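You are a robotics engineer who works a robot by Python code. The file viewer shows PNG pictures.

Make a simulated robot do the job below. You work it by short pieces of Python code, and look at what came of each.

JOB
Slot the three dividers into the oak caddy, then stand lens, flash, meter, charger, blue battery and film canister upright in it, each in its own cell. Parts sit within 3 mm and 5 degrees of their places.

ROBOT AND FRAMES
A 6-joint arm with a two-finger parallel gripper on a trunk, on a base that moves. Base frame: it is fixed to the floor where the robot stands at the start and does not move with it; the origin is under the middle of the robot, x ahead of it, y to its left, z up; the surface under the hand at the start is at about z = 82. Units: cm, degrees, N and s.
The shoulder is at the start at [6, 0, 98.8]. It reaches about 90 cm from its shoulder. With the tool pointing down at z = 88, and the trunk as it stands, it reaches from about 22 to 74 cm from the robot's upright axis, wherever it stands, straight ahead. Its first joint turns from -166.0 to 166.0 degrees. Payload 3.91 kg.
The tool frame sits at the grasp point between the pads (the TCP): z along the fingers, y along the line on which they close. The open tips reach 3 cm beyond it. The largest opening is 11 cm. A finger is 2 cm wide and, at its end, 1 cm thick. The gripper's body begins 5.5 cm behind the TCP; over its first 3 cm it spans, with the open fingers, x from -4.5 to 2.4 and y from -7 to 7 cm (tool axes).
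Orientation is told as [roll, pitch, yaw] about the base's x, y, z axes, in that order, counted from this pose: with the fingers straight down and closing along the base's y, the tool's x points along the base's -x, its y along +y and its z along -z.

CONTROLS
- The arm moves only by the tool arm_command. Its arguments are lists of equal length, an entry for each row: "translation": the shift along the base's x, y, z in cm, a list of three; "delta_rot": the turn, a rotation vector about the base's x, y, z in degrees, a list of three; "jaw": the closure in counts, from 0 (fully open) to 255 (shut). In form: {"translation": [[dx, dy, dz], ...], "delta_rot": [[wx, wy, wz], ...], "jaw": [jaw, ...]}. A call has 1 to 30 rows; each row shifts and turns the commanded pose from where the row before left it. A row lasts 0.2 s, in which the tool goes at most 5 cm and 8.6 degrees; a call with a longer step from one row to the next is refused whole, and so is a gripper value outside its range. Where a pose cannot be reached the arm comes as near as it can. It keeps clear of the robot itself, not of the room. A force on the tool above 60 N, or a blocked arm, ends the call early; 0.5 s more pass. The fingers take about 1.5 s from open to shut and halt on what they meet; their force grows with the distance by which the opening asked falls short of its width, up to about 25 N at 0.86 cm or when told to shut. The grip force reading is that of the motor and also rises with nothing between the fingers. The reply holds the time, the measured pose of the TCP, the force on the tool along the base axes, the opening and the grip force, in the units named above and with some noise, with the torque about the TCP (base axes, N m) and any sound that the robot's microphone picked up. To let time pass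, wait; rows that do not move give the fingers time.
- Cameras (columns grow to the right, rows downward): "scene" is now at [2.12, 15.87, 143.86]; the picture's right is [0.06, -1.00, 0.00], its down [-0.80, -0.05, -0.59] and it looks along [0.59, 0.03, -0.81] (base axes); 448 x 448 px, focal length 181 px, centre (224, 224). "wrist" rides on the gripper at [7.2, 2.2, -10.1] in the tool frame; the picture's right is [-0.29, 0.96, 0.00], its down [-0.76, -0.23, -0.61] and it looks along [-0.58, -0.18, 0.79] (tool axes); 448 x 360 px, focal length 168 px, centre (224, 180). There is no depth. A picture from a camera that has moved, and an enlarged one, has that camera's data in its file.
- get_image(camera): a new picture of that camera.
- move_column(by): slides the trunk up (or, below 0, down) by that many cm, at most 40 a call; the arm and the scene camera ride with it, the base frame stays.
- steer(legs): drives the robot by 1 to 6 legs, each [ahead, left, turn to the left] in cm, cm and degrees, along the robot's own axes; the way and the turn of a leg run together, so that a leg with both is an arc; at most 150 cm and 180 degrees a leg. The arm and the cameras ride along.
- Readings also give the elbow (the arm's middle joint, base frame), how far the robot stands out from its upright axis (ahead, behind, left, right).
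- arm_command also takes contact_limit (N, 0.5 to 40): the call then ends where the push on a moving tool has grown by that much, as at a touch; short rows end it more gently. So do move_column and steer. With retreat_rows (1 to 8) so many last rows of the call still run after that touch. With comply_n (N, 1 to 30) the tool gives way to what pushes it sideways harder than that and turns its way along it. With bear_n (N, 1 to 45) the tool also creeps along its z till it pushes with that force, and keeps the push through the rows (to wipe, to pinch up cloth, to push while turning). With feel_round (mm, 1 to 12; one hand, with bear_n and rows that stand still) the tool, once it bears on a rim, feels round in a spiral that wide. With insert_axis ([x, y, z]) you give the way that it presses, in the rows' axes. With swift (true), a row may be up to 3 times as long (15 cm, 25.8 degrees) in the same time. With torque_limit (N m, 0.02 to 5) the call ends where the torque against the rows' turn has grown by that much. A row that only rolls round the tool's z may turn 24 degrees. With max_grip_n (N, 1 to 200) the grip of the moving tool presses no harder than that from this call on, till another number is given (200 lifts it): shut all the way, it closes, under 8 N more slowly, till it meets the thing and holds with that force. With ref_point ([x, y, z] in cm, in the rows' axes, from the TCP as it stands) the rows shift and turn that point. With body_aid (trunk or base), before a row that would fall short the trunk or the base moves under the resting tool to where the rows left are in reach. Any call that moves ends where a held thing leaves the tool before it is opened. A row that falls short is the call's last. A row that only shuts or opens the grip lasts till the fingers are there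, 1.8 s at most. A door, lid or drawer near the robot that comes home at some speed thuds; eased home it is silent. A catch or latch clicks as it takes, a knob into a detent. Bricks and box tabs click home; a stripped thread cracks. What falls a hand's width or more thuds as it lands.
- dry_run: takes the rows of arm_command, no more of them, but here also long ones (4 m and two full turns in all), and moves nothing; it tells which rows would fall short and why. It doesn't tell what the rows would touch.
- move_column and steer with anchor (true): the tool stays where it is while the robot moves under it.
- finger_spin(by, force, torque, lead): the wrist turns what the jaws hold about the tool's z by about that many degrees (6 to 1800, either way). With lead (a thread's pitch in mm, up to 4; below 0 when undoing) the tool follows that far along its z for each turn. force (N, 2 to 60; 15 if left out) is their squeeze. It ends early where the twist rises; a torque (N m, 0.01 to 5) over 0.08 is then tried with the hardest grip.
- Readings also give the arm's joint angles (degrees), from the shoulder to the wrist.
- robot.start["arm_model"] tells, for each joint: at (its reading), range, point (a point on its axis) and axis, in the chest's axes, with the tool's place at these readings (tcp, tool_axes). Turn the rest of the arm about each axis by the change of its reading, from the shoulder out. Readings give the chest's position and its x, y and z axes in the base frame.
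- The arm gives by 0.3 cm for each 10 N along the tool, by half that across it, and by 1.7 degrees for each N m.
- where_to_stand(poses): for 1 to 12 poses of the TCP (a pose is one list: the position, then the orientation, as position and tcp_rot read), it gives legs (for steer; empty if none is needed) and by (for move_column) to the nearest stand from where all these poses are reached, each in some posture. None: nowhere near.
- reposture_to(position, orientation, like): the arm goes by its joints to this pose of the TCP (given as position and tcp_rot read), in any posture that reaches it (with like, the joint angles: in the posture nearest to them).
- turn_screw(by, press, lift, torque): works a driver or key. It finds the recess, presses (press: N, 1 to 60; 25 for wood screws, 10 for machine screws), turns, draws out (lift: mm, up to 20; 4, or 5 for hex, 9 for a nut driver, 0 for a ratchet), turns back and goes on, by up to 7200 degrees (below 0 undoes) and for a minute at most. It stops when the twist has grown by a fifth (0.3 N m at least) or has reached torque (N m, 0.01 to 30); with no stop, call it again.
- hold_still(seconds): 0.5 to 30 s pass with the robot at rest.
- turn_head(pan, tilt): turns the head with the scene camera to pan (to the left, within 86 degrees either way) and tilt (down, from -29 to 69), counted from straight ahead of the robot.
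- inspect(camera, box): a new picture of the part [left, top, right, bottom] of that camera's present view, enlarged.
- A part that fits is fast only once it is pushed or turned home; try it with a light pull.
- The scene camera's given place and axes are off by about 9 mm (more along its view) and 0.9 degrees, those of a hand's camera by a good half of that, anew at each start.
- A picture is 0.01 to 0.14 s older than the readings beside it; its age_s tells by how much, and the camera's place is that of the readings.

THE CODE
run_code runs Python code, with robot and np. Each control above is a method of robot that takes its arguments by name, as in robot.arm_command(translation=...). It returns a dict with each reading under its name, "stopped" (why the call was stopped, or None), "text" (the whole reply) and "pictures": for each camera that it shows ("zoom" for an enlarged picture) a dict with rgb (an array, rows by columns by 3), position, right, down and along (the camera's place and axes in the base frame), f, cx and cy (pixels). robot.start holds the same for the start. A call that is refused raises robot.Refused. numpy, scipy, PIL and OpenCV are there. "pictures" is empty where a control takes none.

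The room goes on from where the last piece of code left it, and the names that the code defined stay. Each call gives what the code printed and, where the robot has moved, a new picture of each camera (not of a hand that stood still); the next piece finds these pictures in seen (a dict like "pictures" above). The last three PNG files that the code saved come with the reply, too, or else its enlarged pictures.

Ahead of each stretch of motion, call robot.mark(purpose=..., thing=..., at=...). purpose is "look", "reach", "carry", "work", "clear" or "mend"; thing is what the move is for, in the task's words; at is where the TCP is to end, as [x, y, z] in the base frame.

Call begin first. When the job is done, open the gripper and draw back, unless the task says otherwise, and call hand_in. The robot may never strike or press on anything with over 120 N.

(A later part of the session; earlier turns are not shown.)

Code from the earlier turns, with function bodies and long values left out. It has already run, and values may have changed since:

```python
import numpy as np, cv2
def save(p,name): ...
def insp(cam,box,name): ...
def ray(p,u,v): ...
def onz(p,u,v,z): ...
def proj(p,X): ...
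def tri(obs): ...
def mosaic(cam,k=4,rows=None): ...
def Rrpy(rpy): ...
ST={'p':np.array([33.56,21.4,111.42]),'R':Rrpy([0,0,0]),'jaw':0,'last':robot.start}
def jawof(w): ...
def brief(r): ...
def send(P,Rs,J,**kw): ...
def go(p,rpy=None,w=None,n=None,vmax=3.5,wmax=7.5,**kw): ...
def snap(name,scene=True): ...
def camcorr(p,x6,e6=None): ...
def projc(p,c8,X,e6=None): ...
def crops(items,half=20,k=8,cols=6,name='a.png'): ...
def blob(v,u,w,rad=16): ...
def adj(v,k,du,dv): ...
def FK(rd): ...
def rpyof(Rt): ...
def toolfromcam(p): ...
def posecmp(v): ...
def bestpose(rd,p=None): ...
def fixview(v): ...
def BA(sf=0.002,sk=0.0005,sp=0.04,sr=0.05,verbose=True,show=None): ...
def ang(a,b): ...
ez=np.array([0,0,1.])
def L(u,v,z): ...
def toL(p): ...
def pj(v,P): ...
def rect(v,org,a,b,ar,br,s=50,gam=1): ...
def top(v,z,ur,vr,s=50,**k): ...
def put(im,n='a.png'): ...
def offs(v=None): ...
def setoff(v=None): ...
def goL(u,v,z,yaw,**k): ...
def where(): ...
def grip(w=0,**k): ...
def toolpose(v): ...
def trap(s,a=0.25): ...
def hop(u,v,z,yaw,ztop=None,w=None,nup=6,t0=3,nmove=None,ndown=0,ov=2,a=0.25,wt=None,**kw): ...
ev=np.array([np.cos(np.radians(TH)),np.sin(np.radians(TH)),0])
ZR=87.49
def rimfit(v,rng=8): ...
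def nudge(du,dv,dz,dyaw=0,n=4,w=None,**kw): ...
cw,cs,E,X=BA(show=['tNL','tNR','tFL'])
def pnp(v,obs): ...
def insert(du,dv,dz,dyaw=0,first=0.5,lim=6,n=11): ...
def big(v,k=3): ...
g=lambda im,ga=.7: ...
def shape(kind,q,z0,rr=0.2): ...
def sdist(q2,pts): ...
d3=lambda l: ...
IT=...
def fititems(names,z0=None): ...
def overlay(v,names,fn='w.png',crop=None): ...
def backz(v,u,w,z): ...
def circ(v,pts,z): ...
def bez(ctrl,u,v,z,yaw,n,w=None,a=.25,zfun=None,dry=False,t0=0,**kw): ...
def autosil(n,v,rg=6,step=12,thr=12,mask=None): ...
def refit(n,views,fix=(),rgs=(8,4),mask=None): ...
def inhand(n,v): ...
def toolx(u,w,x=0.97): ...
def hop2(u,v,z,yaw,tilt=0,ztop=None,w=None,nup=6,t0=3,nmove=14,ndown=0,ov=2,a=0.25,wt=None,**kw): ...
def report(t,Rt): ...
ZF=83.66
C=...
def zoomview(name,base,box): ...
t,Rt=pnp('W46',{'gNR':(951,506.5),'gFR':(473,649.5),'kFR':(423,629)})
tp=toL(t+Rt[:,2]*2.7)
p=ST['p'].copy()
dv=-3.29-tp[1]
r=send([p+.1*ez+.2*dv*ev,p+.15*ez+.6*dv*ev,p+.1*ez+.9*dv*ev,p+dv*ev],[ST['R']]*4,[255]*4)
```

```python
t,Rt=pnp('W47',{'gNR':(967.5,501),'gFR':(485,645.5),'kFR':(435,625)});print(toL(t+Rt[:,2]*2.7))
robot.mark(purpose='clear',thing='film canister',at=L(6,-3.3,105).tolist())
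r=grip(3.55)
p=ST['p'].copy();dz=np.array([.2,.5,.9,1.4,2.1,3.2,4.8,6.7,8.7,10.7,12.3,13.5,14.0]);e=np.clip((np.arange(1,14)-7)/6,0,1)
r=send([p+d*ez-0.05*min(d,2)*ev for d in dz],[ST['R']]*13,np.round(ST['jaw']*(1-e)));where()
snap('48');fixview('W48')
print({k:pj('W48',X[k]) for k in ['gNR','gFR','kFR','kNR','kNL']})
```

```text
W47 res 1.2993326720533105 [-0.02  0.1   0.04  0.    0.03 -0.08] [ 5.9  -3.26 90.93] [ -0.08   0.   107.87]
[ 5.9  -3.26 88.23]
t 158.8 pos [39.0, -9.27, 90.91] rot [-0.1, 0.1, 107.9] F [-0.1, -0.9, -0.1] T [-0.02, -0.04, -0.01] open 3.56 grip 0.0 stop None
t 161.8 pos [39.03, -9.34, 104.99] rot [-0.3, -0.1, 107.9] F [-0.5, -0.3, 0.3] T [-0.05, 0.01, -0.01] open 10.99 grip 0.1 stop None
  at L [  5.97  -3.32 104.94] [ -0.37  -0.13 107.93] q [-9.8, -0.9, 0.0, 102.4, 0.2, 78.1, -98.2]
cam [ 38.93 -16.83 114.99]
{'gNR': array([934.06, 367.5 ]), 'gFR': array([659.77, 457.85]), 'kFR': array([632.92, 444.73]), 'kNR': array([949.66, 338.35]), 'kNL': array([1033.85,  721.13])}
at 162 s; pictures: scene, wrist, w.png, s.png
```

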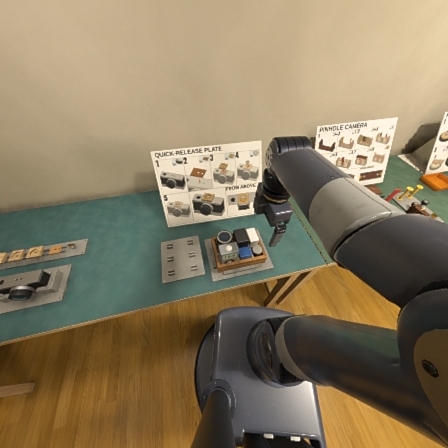

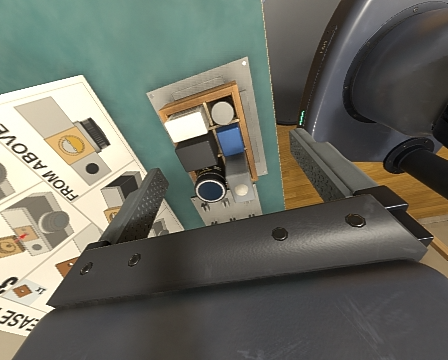

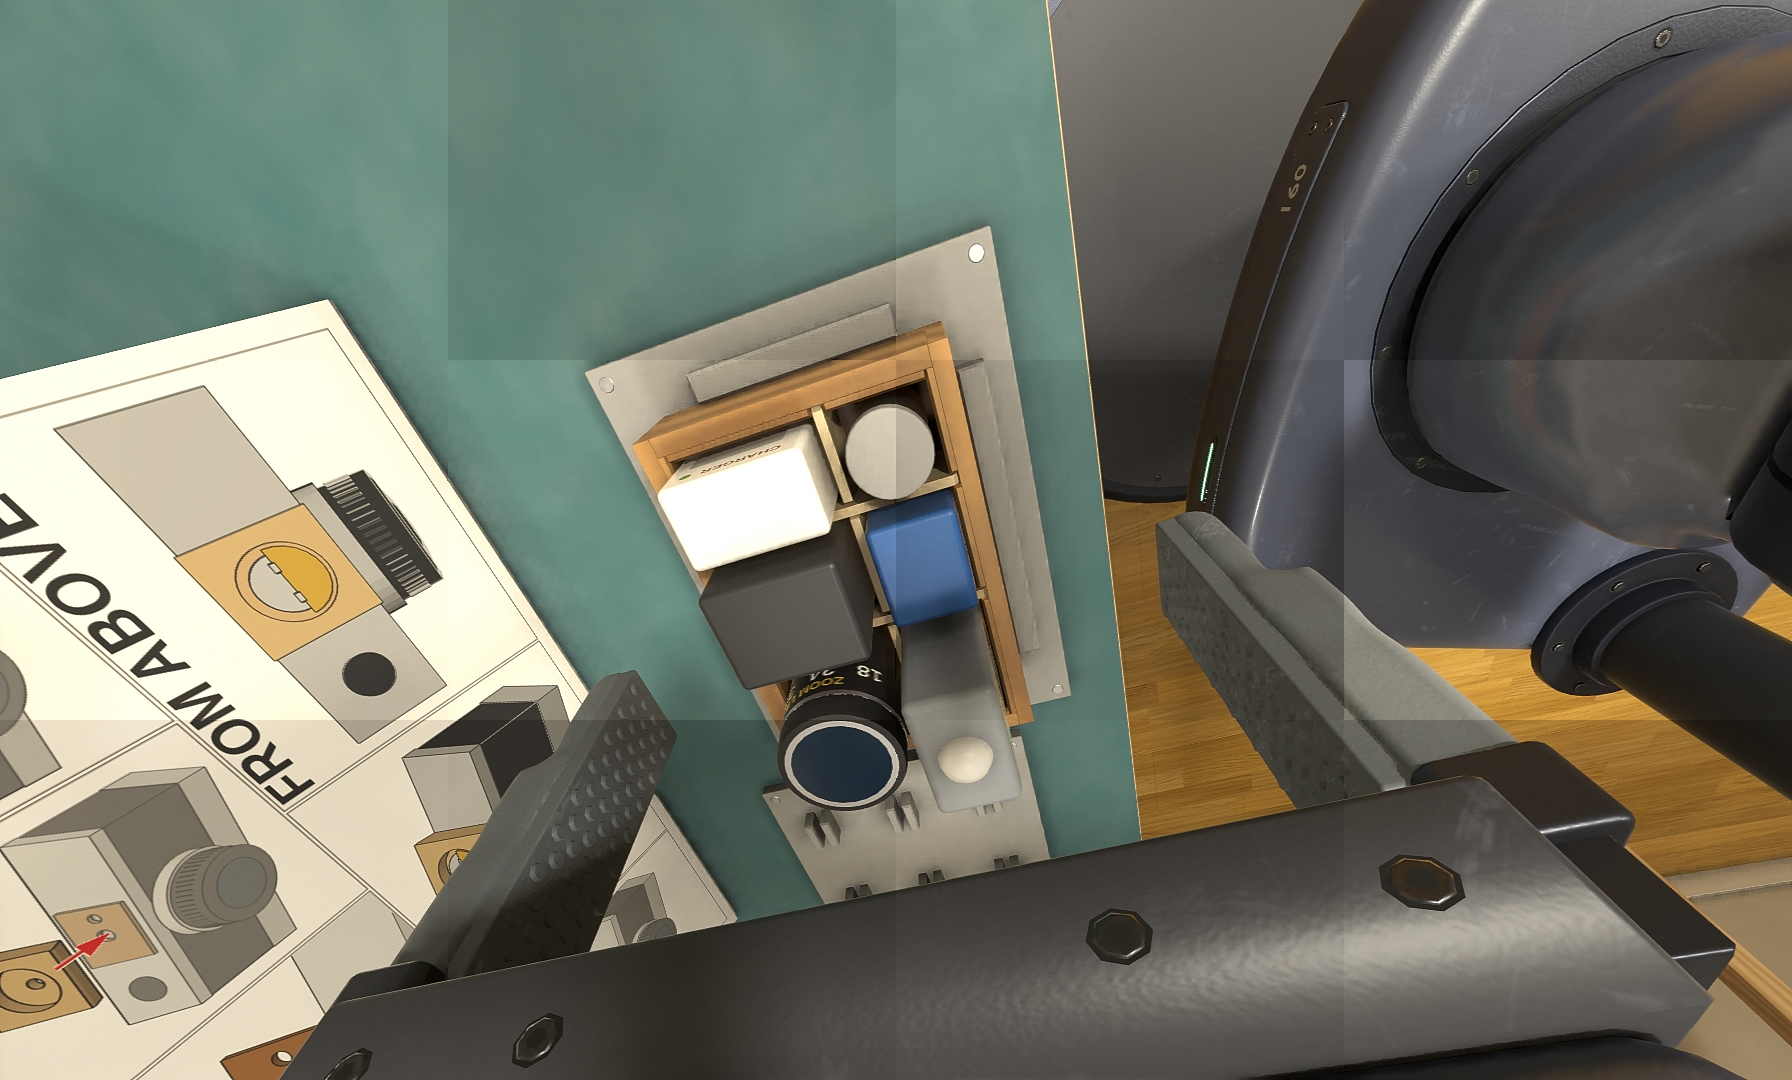

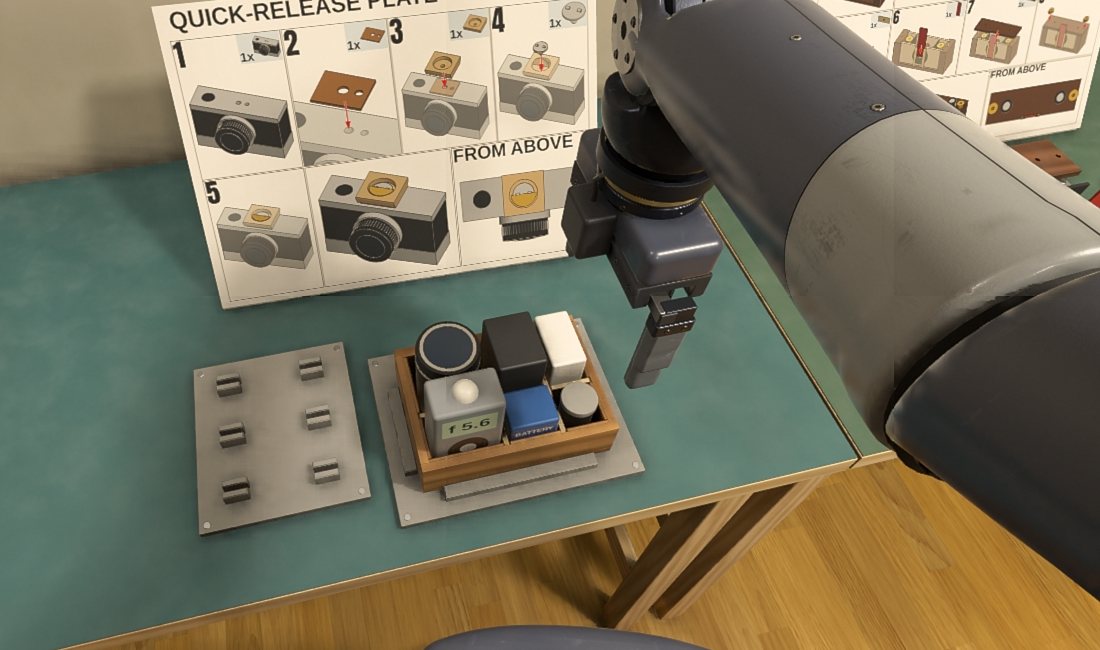

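```python
t,Rt=pnp('W48',{'gNR':(933,367),'gFR':(659.5,457.5),'kFR':(632.5,444.5),'kNL':(1032,720.5)})
IT['can']['q'][:2]=[5.99,-3.27];IT['batt']['q'][:3]=[1.31,-3.13,90.3]
refit('can',['W48'],fix=(2,3),rgs=(5,3));refit('charger',['W48'],fix=(3,4,5),rgs=(5,3),mask=lambda p:p[1]>490 and p[0]<825);refit('flash',['W48'],fix=(3,4,5),rgs=(5,3),mask=lambda p:p[1]>590 and p[0]<860)
refit('batt',['W48'],fix=(3,4,5),rgs=(3,2),mask=lambda p:p[1]>535 and p[0]<955);refit('meter',['W48'],fix=(3,4,5),rgs=(4,3),mask=lambda p:p[1]>650)
c,_=circ('W48',[(785,764),(900,760),(843,720),(842,804)],ZF+9.02);IT['lens']['q'][:2]=c[:2]
for n in C:print(n,'off mm',10*(IT[n]['q'][:2]-np.array(C[n])))
overlay('W48',list(C),fn='a.png',crop=(570,210,1100,840))
zoomview('Wz48','W48',[152,78,252,158])
put(np.hstack([top('Wz48',z,(1,9.5),(-7,7),70,gam=.7) for z in (ZR-0.05,ZF+5.05,ZF+6.5)]),'b.png')
```

```text
W48 res 0.7612898085960751 [-0.03 -0.01  0.06  0.01  0.01  0.02] [  5.92  -3.38 104.98] [ -0.41  -0.11 107.97]
can [ 5.99 -3.25  3.31  5.11] n 24 med 0.10230765219947102
charger [ 5.88  2.38 90.25  5.66  3.24  6.6 ] n 19 med 0.05423580006834072
flash [1.4  2.39 0.2  4.44 5.66 7.73] n 19 med 0.12381390271821147
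batt [ 1.3  -3.24 90.13  3.64  4.38  5.65] n 13 med 0.09129800042330771
meter [-4.57 -3.21  0.66  6.05  3.66 10.42] n 33 med 0.3459688890769712
lens off mm [-1.12 -0.82]
flash off mm [0.08 1.97]
charger off mm [-0.91  1.92]
meter off mm [ 0.14 -0.22]
batt off mm [-0.86 -0.5 ]
can off mm [ 0.18 -0.59]
at 162 s; pictures: a.png, b.png
```

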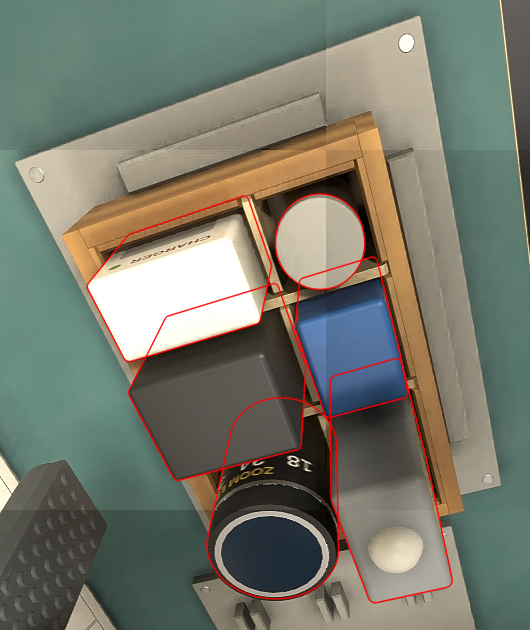

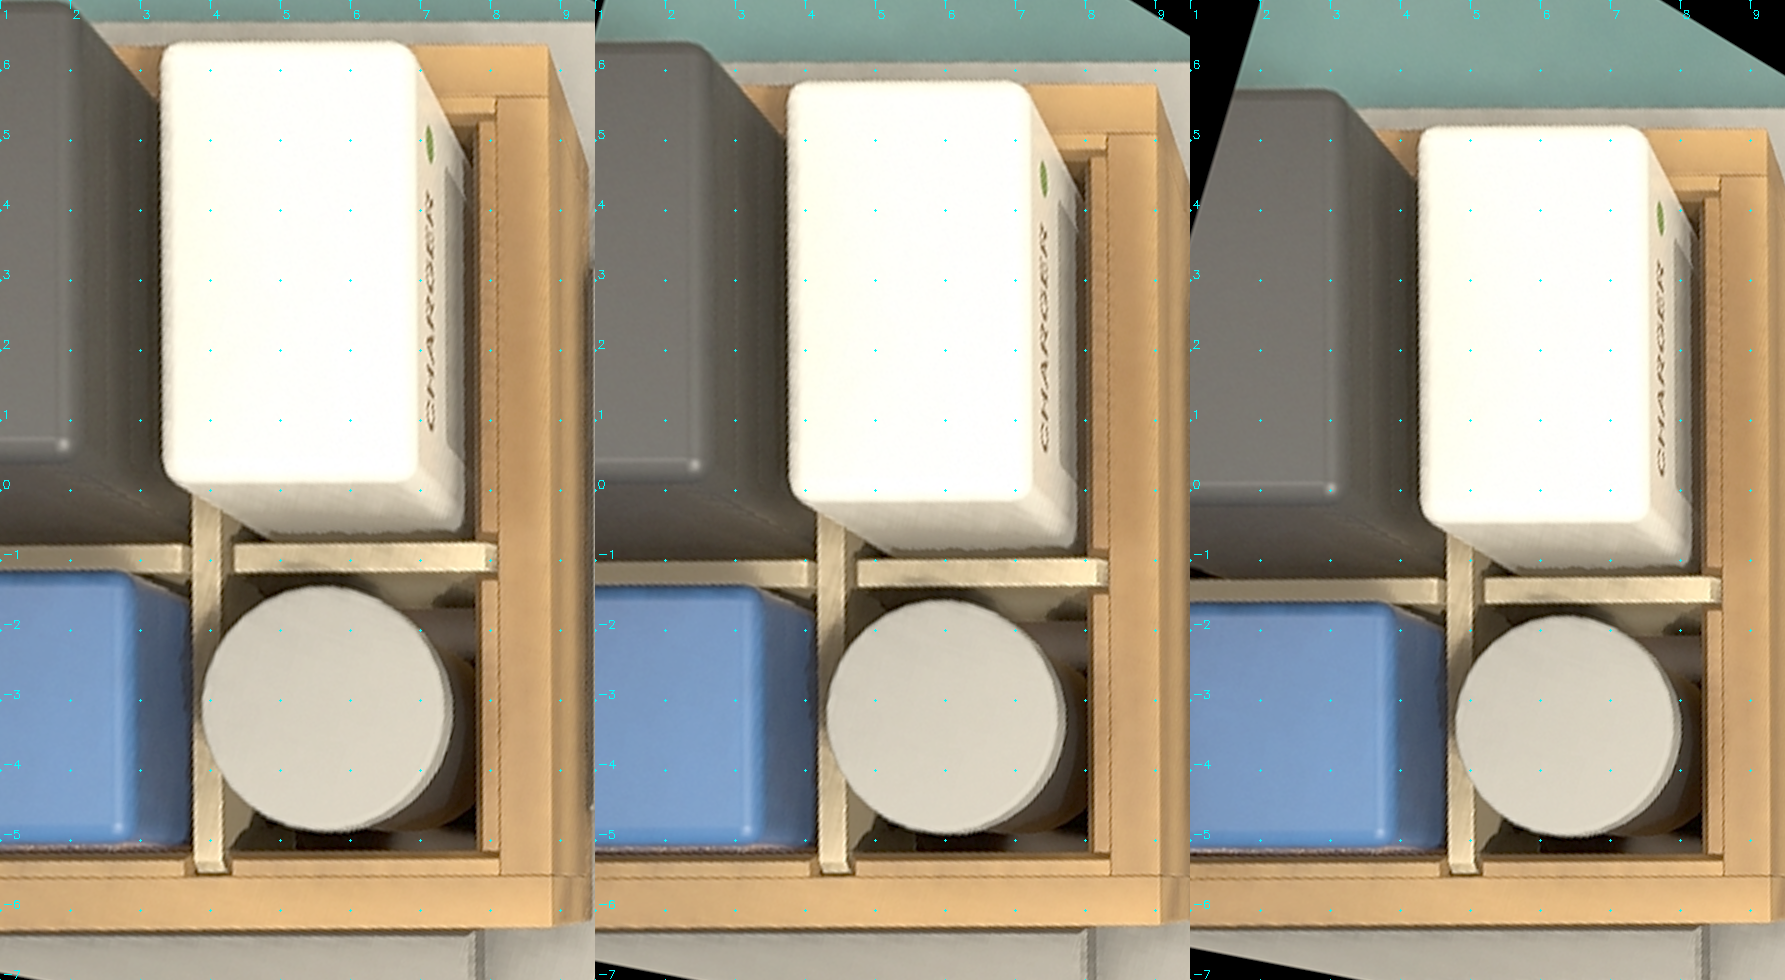

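Request:
hand_in()

```text
Handed in.
```

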